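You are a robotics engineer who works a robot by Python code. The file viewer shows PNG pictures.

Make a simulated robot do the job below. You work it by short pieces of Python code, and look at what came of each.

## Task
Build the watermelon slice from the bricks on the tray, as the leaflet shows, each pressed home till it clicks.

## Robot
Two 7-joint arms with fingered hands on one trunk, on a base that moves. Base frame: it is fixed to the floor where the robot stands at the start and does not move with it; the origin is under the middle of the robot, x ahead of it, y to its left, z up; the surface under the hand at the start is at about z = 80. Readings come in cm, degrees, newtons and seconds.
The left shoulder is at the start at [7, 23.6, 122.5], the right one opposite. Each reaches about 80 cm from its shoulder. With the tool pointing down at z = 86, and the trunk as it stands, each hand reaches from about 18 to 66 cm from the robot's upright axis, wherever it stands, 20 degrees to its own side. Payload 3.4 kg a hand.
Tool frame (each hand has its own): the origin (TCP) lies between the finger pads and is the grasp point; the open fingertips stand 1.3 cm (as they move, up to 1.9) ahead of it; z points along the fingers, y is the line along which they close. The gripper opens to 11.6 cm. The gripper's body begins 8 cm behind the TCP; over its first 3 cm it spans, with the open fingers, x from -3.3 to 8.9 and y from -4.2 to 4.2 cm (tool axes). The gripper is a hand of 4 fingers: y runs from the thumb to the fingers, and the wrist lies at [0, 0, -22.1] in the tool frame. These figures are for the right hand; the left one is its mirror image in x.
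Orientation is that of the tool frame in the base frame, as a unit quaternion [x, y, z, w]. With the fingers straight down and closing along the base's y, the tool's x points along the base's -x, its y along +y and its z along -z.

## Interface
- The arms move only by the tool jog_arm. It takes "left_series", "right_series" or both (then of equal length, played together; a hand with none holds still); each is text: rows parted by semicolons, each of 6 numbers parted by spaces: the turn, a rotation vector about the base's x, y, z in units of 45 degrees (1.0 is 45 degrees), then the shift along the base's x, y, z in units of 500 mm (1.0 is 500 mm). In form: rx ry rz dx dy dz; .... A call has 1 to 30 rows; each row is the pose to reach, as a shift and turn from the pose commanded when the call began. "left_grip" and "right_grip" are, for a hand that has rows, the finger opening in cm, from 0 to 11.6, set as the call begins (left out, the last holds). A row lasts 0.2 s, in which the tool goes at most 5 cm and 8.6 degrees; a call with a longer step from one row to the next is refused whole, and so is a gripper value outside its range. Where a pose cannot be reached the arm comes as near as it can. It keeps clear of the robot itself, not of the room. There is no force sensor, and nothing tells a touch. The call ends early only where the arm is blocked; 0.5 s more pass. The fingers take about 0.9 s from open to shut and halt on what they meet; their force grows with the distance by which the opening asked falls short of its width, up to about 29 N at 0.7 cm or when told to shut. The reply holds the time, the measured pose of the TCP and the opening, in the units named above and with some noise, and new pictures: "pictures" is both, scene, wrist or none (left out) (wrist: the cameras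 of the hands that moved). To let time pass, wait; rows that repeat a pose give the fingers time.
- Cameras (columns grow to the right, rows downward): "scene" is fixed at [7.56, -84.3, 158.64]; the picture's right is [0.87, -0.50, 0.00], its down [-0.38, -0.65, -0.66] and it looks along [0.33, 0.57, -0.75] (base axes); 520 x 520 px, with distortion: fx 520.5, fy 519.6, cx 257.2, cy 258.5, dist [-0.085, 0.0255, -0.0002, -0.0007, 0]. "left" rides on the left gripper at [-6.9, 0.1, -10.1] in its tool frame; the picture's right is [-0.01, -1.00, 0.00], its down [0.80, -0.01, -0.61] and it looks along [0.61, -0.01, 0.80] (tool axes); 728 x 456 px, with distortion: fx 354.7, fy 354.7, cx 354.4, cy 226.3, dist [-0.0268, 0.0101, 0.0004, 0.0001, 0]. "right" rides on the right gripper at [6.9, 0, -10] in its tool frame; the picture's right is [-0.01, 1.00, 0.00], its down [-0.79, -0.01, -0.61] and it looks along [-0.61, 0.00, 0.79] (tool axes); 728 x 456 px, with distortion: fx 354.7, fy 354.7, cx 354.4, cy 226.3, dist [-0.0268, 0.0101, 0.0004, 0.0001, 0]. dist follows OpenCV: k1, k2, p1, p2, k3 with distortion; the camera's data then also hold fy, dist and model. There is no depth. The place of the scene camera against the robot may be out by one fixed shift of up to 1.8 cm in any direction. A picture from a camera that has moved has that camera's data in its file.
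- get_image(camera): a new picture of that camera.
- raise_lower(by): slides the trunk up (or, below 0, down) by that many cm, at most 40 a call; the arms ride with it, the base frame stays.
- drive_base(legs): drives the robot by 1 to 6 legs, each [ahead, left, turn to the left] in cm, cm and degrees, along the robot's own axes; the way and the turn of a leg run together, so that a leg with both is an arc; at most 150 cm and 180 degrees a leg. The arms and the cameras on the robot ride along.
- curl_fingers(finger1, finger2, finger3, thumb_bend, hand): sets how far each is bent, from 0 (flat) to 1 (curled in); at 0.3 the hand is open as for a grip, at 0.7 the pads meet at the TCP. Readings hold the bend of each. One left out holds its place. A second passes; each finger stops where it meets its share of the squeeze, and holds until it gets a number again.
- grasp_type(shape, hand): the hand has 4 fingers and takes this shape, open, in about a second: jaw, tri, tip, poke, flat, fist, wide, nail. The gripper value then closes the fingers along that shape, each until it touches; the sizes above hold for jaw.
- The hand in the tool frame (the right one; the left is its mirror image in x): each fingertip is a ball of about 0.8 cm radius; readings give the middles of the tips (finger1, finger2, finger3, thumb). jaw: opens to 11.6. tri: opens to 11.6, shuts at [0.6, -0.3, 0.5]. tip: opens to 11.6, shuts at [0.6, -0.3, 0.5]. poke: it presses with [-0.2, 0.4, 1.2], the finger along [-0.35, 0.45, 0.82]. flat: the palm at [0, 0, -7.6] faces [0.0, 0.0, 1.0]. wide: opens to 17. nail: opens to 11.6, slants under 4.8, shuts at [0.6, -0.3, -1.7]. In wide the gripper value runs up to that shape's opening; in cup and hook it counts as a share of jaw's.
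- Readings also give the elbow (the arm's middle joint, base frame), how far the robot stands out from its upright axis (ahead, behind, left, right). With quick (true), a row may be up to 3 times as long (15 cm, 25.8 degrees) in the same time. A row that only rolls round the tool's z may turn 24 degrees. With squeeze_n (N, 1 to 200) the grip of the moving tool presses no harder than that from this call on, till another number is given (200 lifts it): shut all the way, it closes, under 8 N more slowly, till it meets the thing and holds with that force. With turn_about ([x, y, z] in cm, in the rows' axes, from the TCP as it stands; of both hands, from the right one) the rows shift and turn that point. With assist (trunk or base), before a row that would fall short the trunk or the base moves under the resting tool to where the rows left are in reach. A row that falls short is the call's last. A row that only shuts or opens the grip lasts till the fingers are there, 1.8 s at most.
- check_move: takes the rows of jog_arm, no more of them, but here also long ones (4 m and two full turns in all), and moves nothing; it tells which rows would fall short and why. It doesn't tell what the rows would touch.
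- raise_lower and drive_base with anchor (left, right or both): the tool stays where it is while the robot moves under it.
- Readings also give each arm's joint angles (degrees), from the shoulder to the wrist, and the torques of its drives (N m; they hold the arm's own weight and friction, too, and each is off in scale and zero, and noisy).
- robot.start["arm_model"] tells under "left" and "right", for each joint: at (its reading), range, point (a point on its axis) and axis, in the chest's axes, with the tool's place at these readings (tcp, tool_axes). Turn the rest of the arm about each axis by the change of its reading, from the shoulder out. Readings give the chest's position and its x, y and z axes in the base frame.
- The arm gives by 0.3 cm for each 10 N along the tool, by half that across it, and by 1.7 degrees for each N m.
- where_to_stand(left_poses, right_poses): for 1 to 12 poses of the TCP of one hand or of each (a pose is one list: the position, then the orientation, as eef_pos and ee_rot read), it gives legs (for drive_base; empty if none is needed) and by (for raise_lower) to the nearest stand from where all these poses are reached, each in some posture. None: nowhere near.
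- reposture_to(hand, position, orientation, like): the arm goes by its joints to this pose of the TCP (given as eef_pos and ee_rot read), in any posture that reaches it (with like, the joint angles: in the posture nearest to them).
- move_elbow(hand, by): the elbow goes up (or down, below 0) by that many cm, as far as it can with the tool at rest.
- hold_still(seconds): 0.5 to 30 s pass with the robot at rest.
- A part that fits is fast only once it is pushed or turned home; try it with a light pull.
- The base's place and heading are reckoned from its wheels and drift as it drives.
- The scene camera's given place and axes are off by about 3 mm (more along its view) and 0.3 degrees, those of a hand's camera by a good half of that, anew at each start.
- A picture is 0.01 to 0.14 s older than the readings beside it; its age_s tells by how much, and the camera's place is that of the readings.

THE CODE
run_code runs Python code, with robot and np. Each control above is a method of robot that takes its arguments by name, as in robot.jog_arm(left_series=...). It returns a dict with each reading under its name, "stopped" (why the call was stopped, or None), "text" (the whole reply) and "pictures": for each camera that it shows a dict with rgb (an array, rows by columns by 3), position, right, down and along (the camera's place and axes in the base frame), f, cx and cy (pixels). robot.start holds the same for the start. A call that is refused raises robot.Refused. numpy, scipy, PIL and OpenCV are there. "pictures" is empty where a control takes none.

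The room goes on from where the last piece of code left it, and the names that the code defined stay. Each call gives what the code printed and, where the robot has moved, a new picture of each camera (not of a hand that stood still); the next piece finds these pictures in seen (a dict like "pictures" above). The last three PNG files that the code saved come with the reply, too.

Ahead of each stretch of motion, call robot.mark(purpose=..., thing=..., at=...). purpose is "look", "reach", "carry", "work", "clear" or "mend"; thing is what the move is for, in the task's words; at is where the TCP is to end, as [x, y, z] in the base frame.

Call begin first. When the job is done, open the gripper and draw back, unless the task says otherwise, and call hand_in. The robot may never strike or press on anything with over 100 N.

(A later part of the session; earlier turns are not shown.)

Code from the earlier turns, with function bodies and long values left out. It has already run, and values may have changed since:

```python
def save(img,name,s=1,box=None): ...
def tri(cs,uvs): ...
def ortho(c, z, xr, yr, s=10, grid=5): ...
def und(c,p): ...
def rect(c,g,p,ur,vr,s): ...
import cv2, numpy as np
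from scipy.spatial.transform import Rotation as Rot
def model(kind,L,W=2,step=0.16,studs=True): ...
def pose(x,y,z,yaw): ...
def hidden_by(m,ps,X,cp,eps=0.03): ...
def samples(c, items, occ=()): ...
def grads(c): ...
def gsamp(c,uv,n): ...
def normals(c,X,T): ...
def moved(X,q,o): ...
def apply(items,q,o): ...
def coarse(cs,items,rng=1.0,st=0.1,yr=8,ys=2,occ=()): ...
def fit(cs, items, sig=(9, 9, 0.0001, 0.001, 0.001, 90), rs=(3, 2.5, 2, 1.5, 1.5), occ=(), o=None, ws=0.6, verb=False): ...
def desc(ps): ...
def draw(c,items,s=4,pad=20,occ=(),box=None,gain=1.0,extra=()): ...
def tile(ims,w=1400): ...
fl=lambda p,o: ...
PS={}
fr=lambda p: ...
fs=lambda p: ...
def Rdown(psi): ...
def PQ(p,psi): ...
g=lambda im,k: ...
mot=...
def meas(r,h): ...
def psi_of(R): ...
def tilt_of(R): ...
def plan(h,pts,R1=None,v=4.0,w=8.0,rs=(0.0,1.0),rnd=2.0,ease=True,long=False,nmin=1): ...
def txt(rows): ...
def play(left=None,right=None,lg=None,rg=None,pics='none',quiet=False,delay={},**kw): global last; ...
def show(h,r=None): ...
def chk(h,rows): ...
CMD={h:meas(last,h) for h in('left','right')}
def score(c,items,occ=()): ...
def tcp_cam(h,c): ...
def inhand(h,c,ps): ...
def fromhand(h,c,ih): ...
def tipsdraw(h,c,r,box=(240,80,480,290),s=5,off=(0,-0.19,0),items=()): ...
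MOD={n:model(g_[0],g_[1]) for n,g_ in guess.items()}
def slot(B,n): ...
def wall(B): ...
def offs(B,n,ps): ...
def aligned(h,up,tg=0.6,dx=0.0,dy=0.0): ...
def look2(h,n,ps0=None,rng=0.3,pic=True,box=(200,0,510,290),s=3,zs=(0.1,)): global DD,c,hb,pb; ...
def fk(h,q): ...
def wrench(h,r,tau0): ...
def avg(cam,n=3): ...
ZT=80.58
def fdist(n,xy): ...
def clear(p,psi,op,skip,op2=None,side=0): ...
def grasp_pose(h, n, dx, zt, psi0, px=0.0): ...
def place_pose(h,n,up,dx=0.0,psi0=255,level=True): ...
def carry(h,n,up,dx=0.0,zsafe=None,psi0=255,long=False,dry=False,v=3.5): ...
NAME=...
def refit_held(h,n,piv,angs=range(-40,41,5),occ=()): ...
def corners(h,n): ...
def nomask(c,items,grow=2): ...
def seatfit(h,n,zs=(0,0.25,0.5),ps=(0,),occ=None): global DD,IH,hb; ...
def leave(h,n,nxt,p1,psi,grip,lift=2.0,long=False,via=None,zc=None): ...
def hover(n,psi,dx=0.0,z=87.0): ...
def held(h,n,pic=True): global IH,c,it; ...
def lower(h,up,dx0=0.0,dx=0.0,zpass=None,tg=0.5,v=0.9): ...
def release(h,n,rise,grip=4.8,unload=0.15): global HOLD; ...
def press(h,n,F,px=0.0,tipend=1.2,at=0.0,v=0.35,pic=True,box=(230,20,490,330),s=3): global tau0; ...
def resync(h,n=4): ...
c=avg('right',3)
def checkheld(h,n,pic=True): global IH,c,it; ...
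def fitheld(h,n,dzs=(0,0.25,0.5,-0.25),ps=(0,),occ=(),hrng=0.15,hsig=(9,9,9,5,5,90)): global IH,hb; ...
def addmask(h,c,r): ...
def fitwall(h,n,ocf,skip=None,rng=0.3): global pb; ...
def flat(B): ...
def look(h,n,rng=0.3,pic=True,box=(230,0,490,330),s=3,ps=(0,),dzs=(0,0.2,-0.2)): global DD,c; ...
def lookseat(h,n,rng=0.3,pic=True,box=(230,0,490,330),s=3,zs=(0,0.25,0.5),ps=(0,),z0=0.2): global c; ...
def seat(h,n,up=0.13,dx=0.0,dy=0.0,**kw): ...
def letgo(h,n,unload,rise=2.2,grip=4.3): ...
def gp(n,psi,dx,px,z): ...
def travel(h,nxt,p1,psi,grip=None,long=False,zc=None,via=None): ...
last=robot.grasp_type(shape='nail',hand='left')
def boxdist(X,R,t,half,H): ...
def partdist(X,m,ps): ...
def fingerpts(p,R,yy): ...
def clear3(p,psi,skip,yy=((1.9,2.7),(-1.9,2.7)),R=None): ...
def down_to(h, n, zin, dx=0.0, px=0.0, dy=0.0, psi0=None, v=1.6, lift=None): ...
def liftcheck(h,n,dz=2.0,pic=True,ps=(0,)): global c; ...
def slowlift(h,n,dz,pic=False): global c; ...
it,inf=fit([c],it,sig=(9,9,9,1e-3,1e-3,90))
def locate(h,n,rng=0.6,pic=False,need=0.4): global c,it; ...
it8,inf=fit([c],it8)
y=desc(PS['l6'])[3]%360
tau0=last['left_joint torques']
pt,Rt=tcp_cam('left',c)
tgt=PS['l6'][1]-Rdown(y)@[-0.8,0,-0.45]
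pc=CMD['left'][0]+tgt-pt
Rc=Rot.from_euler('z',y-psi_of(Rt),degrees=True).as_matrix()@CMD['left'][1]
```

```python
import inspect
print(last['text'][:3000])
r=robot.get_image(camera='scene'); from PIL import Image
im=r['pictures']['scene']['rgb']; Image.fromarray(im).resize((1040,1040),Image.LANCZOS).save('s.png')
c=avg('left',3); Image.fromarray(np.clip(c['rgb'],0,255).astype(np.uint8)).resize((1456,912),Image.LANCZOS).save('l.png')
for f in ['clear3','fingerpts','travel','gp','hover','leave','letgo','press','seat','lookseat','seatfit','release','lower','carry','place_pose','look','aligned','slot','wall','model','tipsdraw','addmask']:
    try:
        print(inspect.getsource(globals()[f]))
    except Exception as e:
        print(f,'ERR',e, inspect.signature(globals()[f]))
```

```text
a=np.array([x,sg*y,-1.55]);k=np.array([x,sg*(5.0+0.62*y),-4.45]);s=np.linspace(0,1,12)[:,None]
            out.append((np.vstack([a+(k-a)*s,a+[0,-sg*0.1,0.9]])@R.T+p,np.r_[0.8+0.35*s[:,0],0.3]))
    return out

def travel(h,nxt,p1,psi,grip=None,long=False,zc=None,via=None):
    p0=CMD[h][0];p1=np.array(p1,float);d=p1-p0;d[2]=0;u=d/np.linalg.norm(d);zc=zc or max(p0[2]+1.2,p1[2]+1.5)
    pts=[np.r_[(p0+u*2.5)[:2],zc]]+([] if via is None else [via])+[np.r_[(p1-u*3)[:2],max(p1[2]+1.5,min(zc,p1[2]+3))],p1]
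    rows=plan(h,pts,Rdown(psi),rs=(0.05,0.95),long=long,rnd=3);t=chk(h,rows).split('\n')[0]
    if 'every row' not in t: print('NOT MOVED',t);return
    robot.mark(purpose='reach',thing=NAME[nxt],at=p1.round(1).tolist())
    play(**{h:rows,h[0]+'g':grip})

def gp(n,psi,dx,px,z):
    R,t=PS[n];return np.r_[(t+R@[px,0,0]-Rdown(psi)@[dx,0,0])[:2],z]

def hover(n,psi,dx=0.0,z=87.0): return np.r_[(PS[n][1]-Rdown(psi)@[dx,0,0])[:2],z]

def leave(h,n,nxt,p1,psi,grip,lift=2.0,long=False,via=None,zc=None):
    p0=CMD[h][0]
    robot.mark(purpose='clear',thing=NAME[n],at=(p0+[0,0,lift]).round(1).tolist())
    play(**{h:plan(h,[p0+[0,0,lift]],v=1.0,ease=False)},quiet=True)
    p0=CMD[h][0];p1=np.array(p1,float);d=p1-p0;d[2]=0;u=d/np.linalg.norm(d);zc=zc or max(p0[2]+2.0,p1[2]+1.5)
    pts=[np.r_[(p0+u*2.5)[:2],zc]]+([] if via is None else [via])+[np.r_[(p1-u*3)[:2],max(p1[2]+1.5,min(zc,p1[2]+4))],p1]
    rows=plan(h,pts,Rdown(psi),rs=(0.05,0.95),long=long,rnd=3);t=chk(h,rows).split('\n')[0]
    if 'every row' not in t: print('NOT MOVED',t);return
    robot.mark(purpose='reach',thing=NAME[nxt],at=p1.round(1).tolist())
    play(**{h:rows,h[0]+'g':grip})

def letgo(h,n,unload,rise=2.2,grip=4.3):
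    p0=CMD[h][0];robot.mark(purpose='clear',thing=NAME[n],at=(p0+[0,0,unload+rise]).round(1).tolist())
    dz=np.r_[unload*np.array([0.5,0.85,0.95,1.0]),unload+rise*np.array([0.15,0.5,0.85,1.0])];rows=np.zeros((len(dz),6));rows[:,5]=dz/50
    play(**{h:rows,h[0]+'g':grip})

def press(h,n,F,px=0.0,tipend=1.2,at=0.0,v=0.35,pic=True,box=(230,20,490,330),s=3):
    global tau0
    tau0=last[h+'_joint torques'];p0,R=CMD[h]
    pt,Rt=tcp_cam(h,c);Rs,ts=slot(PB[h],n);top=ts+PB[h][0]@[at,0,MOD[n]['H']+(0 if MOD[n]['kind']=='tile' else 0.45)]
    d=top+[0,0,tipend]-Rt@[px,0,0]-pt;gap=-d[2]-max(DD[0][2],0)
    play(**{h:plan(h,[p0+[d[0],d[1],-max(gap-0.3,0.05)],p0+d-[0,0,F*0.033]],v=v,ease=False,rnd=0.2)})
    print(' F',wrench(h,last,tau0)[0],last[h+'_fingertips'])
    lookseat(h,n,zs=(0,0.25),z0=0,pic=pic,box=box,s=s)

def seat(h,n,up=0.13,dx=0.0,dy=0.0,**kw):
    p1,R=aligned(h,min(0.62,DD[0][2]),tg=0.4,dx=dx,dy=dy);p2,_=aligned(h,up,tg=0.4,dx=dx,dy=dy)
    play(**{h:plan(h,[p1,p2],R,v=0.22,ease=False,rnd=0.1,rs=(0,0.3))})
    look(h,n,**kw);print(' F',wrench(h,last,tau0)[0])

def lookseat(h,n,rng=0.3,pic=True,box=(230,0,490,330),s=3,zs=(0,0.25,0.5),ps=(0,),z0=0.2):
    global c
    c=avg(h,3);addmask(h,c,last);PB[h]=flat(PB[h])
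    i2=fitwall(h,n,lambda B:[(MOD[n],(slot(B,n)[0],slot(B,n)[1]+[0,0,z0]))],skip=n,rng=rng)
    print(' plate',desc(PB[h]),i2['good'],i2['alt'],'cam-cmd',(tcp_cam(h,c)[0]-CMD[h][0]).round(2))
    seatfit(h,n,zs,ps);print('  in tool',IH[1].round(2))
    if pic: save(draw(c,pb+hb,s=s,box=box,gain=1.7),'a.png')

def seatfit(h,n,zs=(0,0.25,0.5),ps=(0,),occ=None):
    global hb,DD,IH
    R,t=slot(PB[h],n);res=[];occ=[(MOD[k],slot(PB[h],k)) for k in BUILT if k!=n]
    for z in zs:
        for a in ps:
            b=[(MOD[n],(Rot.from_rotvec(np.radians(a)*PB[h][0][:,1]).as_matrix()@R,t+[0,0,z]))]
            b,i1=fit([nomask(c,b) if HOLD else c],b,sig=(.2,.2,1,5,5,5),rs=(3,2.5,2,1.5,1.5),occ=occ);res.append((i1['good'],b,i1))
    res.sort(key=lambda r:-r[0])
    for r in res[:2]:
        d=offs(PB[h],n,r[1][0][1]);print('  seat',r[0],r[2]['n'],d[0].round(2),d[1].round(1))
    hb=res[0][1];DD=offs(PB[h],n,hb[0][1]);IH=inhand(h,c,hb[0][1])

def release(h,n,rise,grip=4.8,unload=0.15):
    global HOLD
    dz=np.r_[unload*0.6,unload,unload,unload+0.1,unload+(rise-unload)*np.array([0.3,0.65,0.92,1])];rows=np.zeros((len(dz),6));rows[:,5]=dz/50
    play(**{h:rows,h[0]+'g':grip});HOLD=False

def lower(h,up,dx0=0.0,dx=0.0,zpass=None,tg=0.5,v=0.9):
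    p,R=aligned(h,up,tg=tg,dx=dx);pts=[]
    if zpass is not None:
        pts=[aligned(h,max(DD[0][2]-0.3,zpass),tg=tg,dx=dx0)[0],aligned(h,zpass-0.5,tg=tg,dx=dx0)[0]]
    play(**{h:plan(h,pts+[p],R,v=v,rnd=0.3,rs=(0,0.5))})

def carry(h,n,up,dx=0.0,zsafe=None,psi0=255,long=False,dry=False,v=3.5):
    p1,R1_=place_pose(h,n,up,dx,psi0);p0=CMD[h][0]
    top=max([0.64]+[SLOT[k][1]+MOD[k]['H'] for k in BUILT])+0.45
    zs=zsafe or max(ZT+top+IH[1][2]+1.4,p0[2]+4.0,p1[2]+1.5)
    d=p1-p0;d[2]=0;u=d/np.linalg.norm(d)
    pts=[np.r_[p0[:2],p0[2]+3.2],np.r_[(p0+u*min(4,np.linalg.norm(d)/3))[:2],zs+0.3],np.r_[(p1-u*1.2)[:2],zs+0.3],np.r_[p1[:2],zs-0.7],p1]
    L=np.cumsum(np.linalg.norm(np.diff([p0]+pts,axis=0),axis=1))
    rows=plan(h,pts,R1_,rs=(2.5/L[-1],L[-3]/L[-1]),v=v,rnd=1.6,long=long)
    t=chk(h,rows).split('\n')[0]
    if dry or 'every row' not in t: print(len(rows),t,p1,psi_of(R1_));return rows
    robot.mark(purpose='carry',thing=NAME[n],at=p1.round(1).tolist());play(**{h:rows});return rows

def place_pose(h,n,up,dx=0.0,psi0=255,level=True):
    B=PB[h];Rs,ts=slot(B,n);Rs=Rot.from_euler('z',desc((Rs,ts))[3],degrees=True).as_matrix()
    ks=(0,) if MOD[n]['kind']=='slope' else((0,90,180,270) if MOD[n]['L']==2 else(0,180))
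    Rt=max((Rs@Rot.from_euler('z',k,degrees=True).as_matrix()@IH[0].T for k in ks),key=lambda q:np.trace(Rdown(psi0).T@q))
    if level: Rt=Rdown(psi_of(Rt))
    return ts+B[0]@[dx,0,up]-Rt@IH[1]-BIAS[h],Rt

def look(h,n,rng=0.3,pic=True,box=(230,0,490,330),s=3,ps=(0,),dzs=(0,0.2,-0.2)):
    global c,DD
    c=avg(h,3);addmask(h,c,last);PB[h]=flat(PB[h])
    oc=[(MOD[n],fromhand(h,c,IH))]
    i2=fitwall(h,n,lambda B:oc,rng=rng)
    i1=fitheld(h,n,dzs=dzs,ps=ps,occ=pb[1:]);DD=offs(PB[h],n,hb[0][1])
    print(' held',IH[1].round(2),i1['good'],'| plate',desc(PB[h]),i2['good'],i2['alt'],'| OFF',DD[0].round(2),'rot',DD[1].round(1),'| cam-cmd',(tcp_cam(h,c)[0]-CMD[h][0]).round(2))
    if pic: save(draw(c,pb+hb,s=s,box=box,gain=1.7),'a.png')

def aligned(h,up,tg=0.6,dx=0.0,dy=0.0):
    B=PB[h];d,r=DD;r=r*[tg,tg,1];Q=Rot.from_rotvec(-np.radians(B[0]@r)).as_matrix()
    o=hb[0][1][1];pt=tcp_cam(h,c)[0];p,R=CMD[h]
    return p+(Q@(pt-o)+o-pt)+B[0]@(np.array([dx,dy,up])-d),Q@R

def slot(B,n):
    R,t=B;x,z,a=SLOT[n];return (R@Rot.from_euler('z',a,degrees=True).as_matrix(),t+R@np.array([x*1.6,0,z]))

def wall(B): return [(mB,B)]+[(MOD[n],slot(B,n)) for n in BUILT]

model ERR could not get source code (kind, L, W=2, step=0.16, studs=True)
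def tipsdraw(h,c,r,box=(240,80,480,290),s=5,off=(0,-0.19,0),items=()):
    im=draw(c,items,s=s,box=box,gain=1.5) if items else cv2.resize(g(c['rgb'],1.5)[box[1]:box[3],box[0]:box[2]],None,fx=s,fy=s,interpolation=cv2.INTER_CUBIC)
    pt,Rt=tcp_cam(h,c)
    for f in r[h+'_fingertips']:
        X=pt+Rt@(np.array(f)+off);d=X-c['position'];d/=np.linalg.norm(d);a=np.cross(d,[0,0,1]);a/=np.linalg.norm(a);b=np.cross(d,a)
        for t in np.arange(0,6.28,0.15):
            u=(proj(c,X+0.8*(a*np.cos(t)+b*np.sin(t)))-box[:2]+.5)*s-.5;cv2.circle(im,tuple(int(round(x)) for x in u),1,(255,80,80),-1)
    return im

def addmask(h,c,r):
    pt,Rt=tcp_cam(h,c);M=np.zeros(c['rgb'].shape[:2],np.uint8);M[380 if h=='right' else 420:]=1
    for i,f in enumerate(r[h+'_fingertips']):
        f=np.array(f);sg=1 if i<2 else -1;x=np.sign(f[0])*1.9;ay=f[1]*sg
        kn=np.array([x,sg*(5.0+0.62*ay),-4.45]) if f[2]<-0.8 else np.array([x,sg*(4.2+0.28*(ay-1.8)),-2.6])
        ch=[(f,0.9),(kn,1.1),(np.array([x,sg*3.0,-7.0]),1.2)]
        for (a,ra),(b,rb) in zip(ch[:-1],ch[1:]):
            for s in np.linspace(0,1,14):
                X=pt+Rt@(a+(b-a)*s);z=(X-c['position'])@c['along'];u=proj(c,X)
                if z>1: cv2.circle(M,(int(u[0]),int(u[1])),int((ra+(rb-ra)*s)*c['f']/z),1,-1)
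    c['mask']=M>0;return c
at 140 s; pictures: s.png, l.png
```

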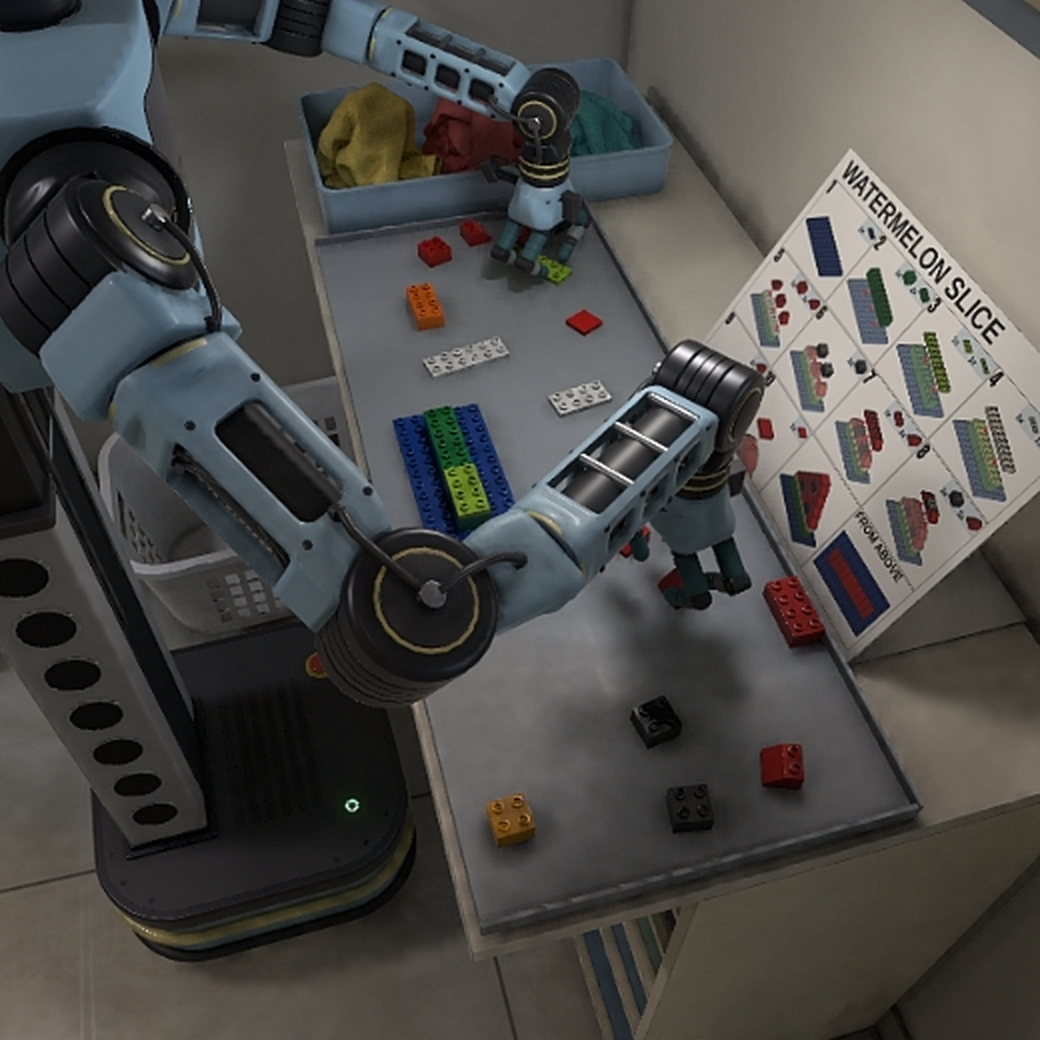

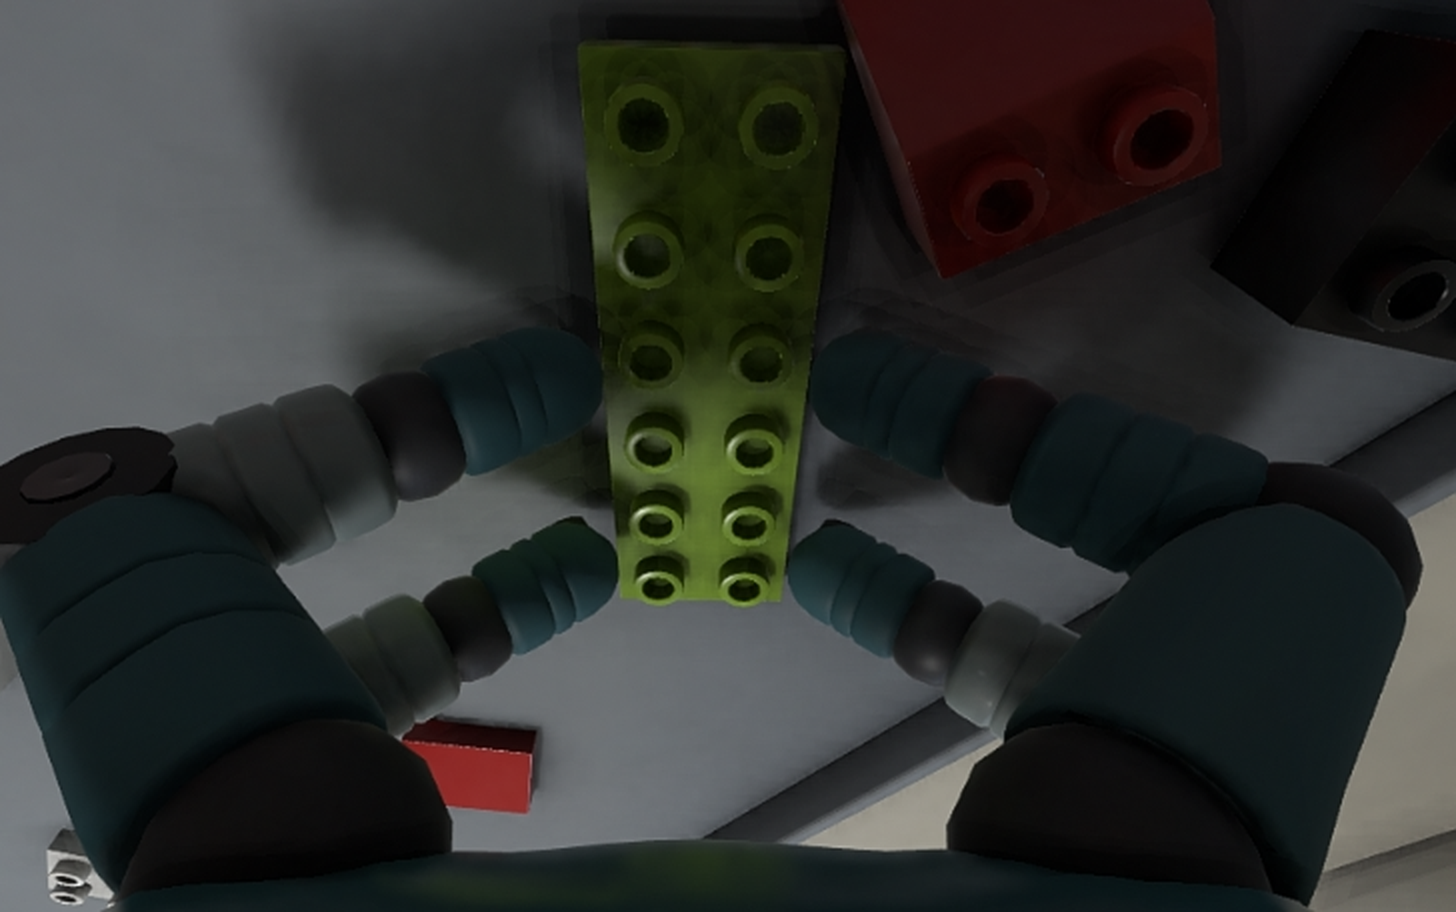

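```python
print({k:v for k,v in last.items() if k not in('pictures','text')})
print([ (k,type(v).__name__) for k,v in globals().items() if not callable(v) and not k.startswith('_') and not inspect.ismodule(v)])
c=avg('left',12)
im=np.clip(c['rgb'],0,255).astype(float)
cr=im[150:350,220:490]; cr=255*(cr/ cr.max())**0.55
Image.fromarray(cv2.resize(cr.astype(np.uint8),None,fx=5,fy=5,interpolation=cv2.INTER_CUBIC)).save('l.png')
c2=avg('right',12)
im=np.clip(c2['rgb'],0,255).astype(float)
cr=im[100:350,200:510]; cr=255*(cr/ cr.max())**0.55
Image.fromarray(cv2.resize(cr.astype(np.uint8),None,fx=4.5,fy=4.5,interpolation=cv2.INTER_CUBIC)).save('r.png')
```

```text
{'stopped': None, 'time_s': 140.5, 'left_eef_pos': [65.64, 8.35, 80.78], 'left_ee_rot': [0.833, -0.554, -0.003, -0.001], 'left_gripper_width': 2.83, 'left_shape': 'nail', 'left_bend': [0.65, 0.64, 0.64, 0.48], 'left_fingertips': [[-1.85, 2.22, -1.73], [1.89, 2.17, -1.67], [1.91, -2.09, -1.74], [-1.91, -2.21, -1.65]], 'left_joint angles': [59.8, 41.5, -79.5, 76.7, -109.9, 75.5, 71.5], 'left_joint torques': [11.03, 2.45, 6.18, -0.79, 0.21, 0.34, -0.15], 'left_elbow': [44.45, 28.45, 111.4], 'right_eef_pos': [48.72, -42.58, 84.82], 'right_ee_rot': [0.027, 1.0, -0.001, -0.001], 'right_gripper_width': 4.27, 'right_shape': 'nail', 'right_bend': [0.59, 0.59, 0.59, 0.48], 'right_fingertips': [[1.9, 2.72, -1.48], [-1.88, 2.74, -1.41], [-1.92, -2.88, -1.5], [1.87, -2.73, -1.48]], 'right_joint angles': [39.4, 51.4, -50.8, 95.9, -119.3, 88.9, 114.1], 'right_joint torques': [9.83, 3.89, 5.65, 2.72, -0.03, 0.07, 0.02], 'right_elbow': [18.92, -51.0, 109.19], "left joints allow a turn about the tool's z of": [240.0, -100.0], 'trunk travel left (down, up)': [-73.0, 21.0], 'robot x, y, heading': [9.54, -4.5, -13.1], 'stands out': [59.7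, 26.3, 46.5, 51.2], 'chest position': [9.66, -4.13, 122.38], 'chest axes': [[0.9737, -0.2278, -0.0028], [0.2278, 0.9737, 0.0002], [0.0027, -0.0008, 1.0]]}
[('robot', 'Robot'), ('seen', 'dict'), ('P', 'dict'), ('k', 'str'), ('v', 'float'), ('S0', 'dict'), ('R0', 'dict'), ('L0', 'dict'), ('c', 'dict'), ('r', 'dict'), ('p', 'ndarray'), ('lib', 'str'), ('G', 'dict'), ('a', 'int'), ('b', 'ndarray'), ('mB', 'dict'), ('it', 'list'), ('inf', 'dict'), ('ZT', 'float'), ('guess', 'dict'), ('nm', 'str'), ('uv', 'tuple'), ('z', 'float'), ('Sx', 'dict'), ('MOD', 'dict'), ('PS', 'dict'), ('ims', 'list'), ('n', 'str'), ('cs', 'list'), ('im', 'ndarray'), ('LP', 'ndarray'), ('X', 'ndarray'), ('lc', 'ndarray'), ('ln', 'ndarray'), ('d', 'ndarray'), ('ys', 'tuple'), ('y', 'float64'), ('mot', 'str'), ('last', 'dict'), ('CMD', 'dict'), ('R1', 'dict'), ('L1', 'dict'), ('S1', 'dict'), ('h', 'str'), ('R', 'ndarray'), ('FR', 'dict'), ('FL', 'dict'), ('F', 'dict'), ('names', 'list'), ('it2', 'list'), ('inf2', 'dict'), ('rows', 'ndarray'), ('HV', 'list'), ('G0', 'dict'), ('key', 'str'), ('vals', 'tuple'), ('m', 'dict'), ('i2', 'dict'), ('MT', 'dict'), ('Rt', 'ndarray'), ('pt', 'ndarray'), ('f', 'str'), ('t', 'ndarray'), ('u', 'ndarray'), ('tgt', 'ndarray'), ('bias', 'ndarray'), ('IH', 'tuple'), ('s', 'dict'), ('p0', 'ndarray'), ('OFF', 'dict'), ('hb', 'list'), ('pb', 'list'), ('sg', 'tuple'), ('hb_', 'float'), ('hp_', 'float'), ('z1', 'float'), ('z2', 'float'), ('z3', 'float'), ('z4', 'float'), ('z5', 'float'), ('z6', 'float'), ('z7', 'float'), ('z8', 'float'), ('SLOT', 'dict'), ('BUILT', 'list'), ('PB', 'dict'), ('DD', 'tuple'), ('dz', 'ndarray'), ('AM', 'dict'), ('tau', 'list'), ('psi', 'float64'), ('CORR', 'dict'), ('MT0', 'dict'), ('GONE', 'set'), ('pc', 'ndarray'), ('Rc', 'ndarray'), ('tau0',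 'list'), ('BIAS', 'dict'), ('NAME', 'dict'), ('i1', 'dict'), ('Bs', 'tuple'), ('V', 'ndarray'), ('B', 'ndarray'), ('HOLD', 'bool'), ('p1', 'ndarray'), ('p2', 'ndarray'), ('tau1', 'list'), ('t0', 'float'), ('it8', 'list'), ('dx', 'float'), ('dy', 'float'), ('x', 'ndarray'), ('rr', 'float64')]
at 140 s; pictures: l.png, r.png
```

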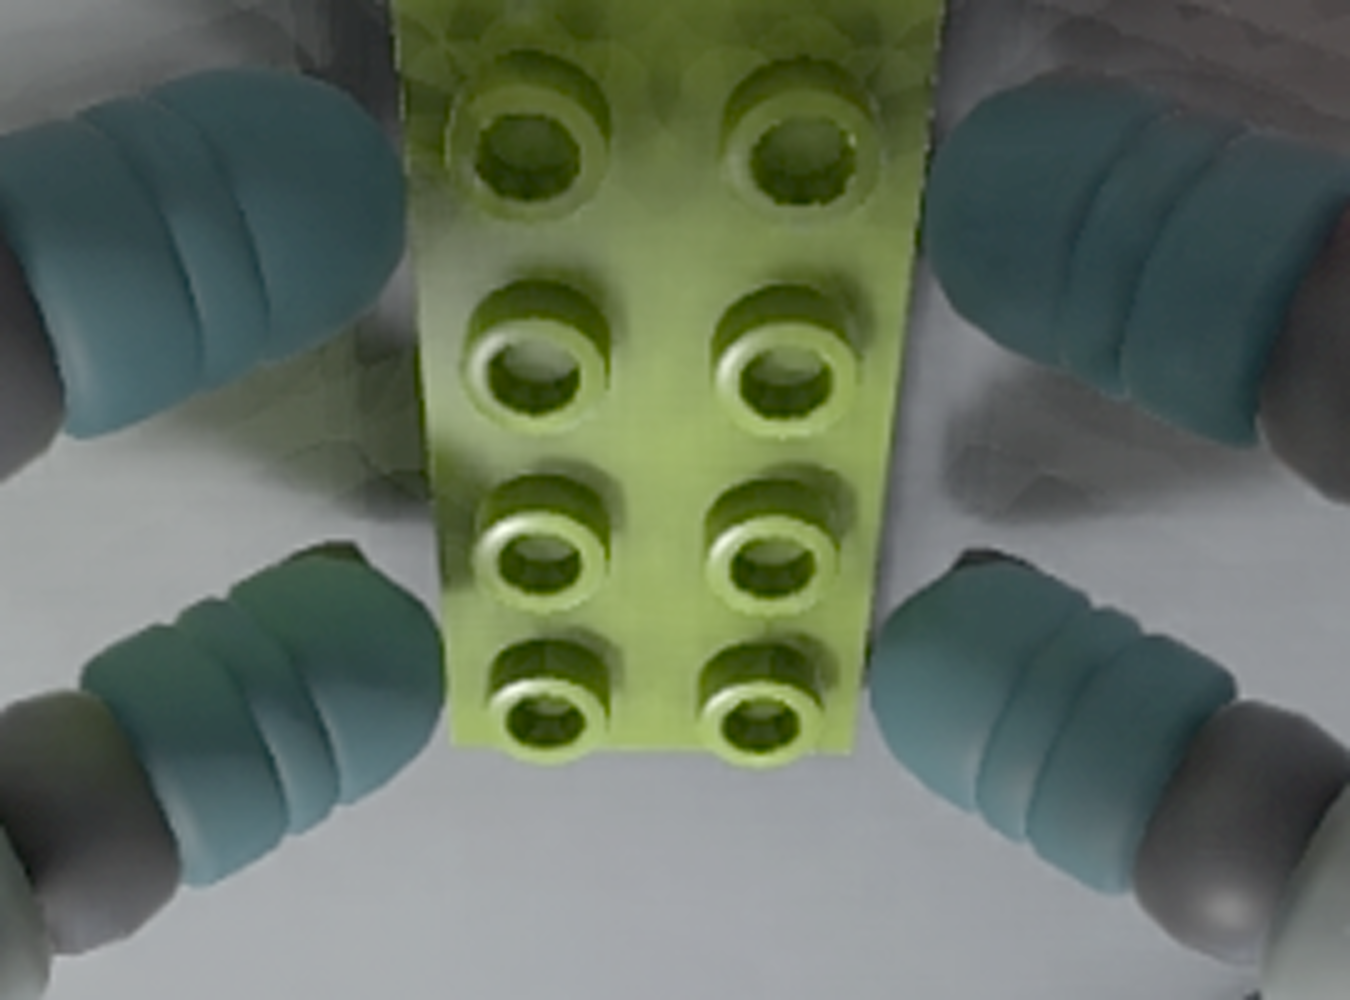

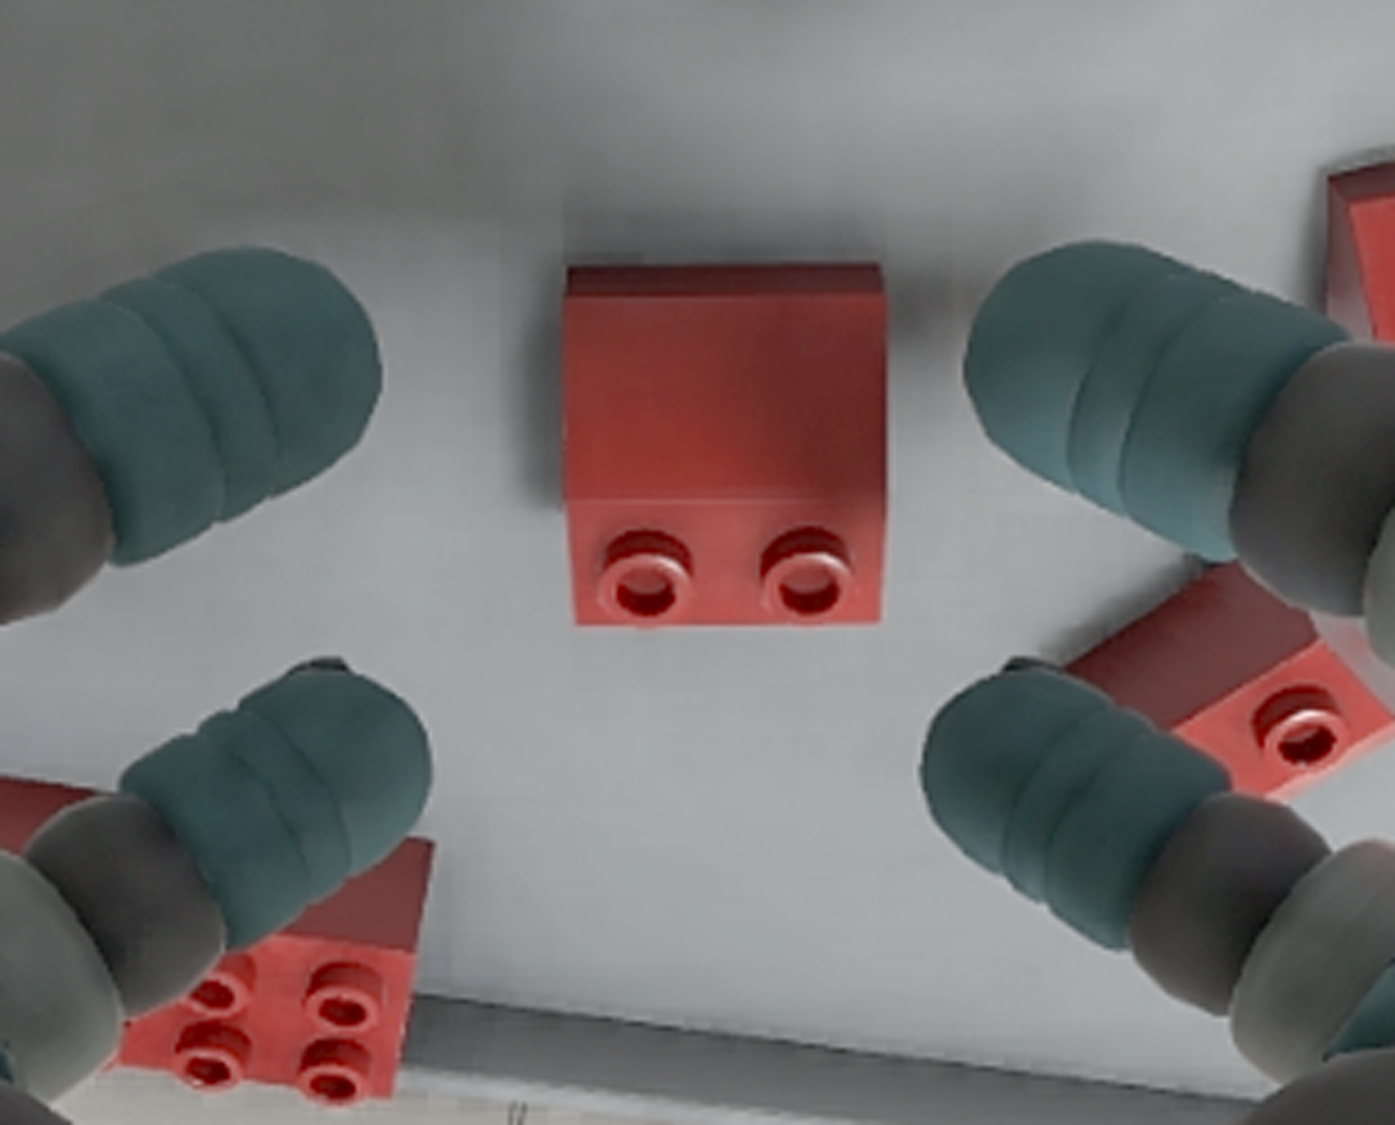

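```python
h='left';n='l6'
locate(h,n)
pt,Rt=tcp_cam(h,c);IH=inhand(h,c,PS[n]);print(IH[1].round(3),Rot.from_matrix(IH[0]).as_euler('xyz',degrees=True).round(1), 'tilt',tilt_of(Rt))
for k in['s8','s7','k3']: print(k,inhand(h,c,PS[k])[1].round(2))
save(tipsdraw(h,c,last,box=(230,20,490,340),s=4,off=(0,0,0),items=[(MOD[n],PS[n])]),'a.png')
print(CMD[h][0],psi_of(CMD[h][1]))
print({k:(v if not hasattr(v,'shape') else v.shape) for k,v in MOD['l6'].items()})
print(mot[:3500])
```

```text
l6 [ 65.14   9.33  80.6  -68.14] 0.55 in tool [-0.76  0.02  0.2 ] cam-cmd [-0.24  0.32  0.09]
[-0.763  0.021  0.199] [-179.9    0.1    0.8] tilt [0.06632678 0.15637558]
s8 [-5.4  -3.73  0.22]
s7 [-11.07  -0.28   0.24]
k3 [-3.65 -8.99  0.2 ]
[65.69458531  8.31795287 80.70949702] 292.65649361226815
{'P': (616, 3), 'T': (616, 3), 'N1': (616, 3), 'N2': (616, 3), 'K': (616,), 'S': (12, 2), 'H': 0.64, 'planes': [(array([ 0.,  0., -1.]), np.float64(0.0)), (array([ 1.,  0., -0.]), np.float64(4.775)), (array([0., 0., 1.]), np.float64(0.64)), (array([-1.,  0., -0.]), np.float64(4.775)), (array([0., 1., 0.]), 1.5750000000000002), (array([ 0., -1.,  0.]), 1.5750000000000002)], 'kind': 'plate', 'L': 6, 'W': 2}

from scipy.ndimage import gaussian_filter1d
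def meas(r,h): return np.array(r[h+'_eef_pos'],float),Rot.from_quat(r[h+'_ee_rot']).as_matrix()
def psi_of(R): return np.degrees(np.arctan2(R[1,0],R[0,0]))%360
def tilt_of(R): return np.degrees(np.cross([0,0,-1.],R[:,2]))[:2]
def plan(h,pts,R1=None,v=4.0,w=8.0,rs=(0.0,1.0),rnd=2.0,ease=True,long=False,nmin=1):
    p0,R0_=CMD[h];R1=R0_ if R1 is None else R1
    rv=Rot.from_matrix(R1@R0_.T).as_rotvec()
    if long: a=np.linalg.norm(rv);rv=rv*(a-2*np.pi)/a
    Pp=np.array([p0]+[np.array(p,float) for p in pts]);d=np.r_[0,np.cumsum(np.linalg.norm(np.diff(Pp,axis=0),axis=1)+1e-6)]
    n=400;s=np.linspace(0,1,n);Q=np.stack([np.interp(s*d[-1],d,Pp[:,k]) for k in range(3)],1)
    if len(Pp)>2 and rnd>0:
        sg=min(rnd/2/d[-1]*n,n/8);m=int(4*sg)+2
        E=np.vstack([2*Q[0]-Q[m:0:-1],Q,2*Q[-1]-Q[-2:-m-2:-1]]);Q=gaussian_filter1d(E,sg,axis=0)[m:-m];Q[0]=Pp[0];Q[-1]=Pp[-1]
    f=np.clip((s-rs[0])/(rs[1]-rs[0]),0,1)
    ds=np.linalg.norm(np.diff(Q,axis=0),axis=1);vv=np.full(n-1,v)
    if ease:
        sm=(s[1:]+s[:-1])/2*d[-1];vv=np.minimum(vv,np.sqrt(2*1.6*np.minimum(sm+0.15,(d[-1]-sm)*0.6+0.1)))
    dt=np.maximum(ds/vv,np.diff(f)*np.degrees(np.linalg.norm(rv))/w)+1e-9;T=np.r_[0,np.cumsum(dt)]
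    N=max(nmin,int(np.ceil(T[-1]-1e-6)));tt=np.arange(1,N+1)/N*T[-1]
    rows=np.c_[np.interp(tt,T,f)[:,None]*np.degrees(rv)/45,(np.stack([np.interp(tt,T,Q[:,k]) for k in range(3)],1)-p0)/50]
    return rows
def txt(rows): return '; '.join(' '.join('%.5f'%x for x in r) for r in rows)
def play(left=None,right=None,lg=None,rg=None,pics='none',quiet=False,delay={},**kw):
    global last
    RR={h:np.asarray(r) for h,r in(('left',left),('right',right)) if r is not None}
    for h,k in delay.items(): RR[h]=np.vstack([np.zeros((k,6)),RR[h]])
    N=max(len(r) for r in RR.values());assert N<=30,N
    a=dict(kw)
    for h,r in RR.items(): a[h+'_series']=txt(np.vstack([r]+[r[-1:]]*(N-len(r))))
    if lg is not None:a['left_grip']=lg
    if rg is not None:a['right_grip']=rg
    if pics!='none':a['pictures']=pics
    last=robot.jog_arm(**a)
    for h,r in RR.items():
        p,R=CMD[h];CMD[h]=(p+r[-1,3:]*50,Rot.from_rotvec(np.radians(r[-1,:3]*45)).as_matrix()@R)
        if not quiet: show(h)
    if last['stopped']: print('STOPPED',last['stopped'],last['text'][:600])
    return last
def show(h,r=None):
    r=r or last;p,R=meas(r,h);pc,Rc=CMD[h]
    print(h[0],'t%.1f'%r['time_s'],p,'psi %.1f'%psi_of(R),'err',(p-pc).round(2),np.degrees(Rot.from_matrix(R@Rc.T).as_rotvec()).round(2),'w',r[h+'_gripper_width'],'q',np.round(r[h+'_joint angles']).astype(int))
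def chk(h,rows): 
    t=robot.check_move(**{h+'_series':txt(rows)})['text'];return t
at 140 s; pictures: a.png
```

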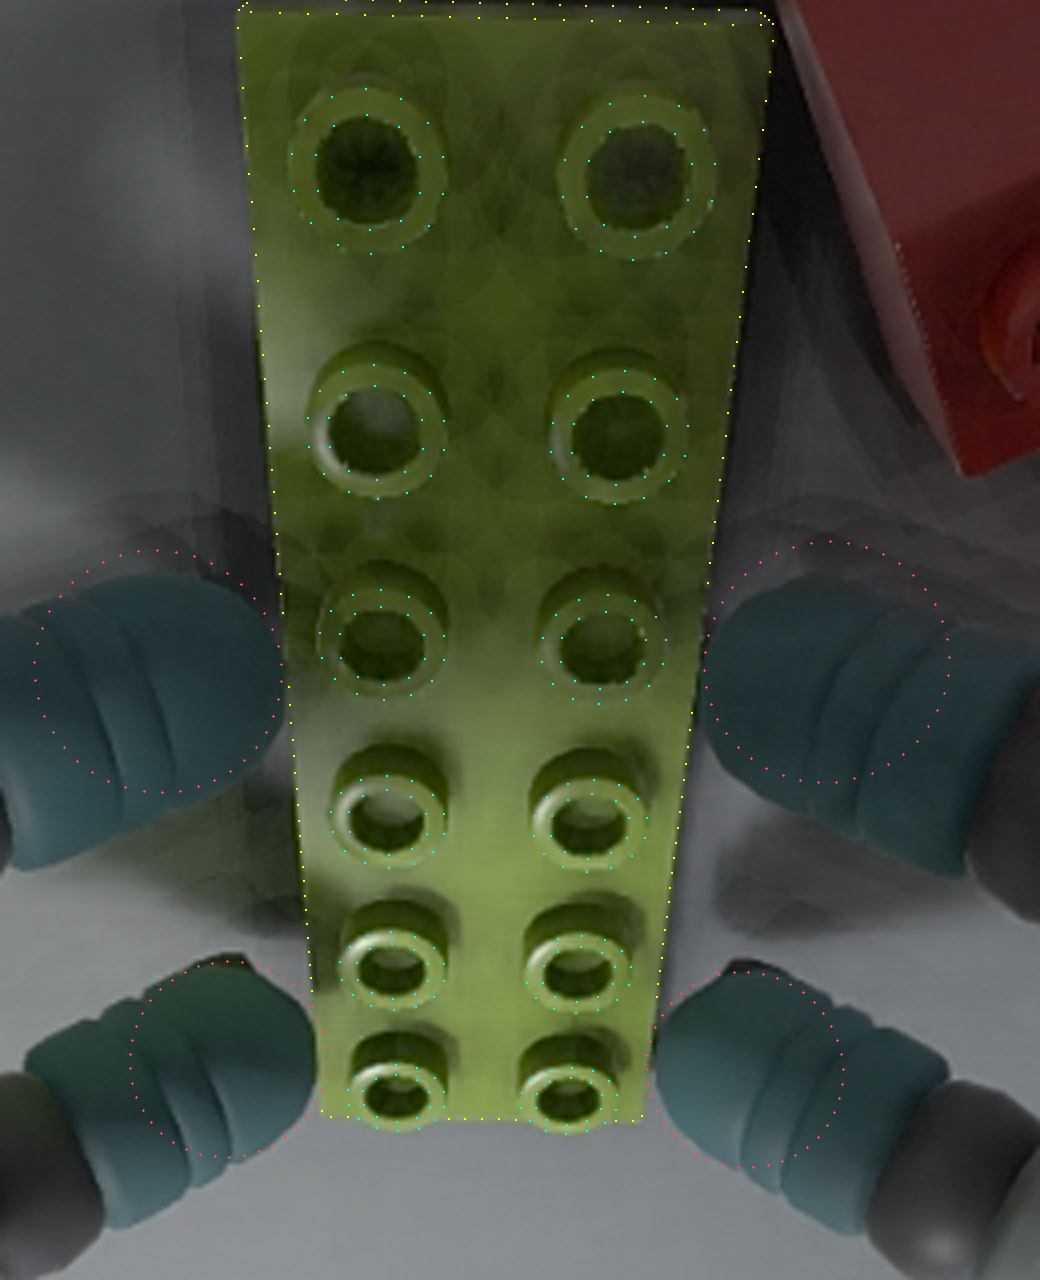

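```python
robot.mark(purpose='mend',thing=NAME[n],at=(CMD[h][0]+[0,0,-0.3]).round(1).tolist())
rows=np.zeros((2,6));rows[:,5]=np.array([0.1,0.1])/50
play(left=rows,lg=1.4,squeeze_n=10)
tau0=last['left_joint torques'];print(last['left_fingertips'])
locate(h,n)
save(tipsdraw(h,c,last,box=(230,100,490,340),s=4,off=(0,0,0),items=[(MOD[n],PS[n])]),'a.png')
```

```text
l t141.4 [65.66  8.37 80.82] psi 292.7 err [-0.03  0.05  0.01] [0.29 0.22 0.09] w 1.65 q [  60   42  -79   77 -110   76   72]
[[-1.92, 1.47, -1.98], [1.87, 1.53, -1.8], [1.89, -1.59, -1.86], [-1.92, -1.54, -1.79]]
l6 [ 65.16   9.34  80.59 -67.94] 0.53 in tool [-0.75  0.03  0.25] cam-cmd [-0.22  0.34  0.03]
at 141 s; pictures: scene, left, a.png
```

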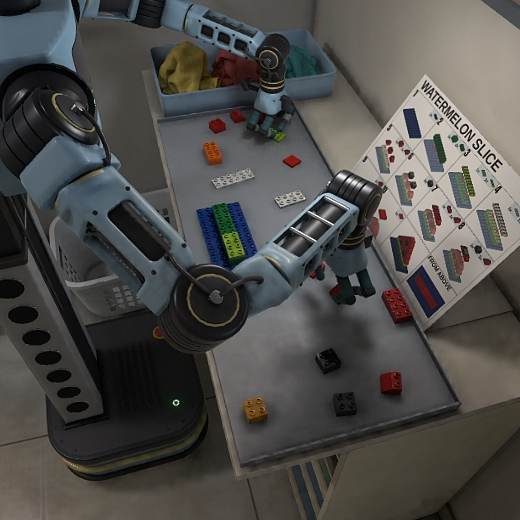

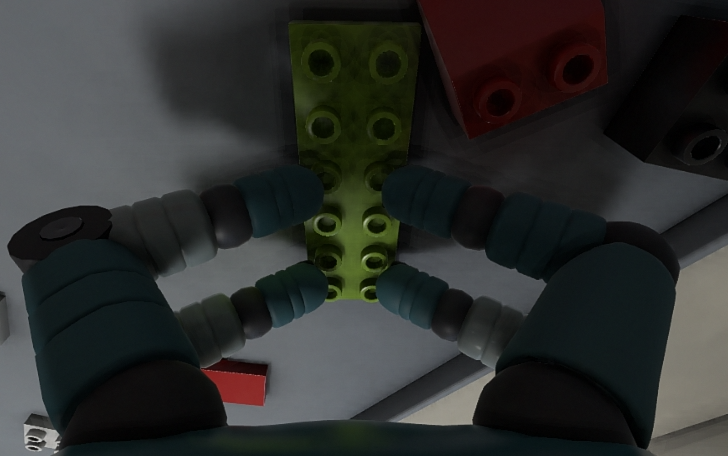

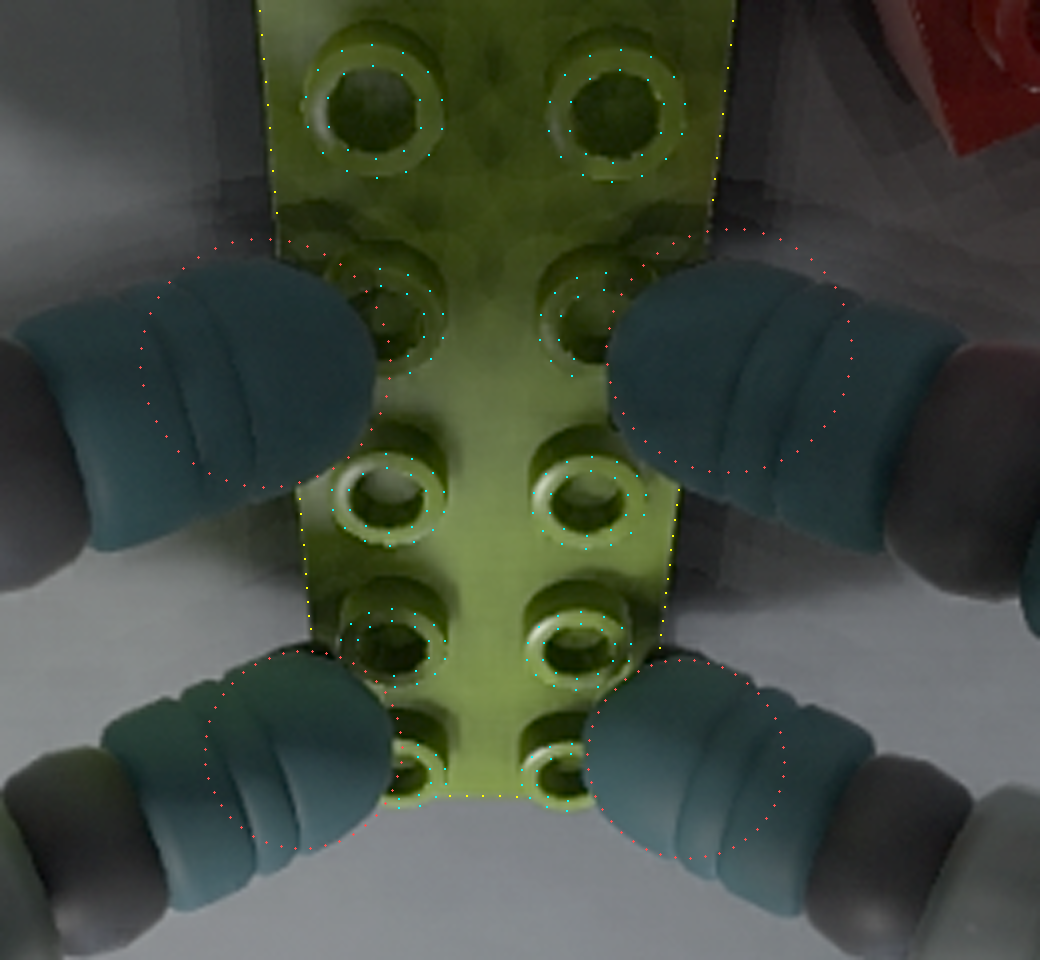

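```python
rows=np.zeros((2,6));rows[:,5]=np.array([-0.25,-0.45])/50
play(left=rows);print(last['left_fingertips'],wrench(h,last,tau0)[0])
locate(h,n)
play(left=np.zeros((1,6)),lg=0,squeeze_n=5);print(last['left_fingertips'],wrench(h,last,tau0)[0])
locate(h,n)
save(tipsdraw(h,c,last,box=(230,100,490,340),s=4,off=(0,0,0),items=[(MOD[n],PS[n])]),'a.png')
```

```text
l t142.2 [65.76  8.3  80.71] psi 292.7 err [ 0.07 -0.02  0.35] [0.29 0.22 0.09] w 1.51 q [  60   41  -80   76 -110   75   71]
[[-1.86, 1.6, -1.82], [1.87, 1.48, -1.64], [1.91, -1.63, -1.76], [-1.93, -1.49, -1.71]] [-0.   0.8  5.7]
l6 [ 65.17   9.19  80.57 -67.15] 0.52 in tool [-0.81  0.05  0.04] cam-cmd [-0.17  0.14  0.25]
l t143.0 [65.85  8.33 80.43] psi 292.7 err [0.16 0.01 0.07] [0.38 0.16 0.09] w 1.1 q [  60   41  -80   76 -110   75   71]
[[-1.86, 1.15, -2.13], [1.95, 1.01, -1.92], [1.95, -1.1, -1.9], [-1.87, -1.3, -2.0]] [3.1 0.7 2.5]
l6 [ 64.93   9.18  80.65 -66.24] 0.46 in tool [-0.8   0.34 -0.15] cam-cmd [-0.14  0.26  0.13]
at 143 s; pictures: scene, left, a.png
```

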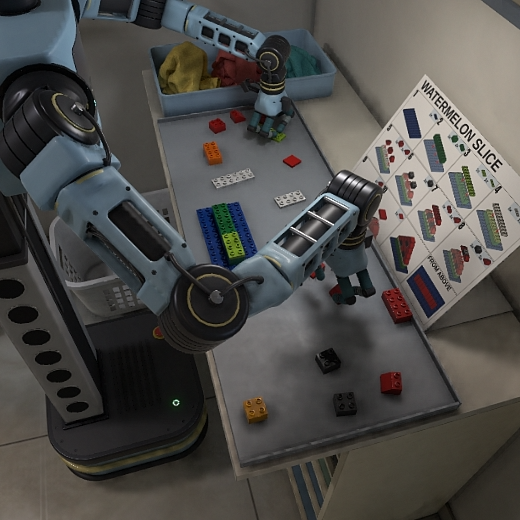

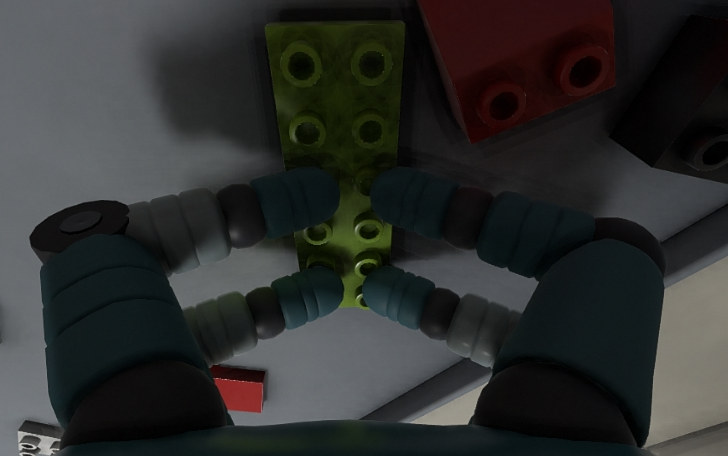

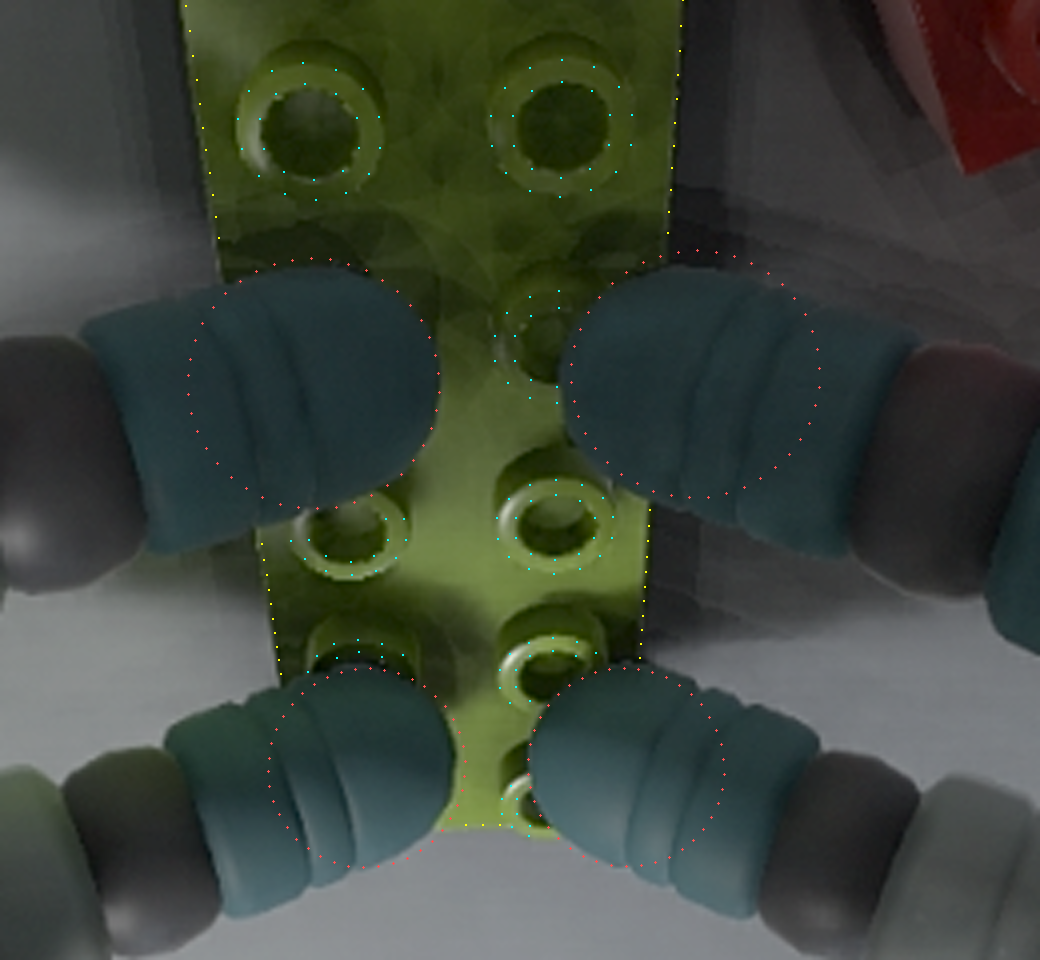

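```python
IH=inhand(h,c,PS[n])
slowlift(h,n,[0.3,0.7],pic=True)
```

```text
l t144.0 [65.7   8.4  81.11] psi 292.7 err [0.01 0.08 0.05] [0.29 0.22 0.09] w 0.0 q [  60   42  -79   77 -110   76   72]
 held [ 64.9    9.28  81.44 -63.84   0.84   0.7 ] 0.26 in tool [-0.86  0.34 -0.31] [[-1.93, 0.74, -1.73], [1.9, 0.68, -1.65], [1.86, -0.75, -1.82], [-1.95, -0.81, -1.81]] [1.  0.3 0.3]
at 144 s; pictures: scene, left, a.png
```

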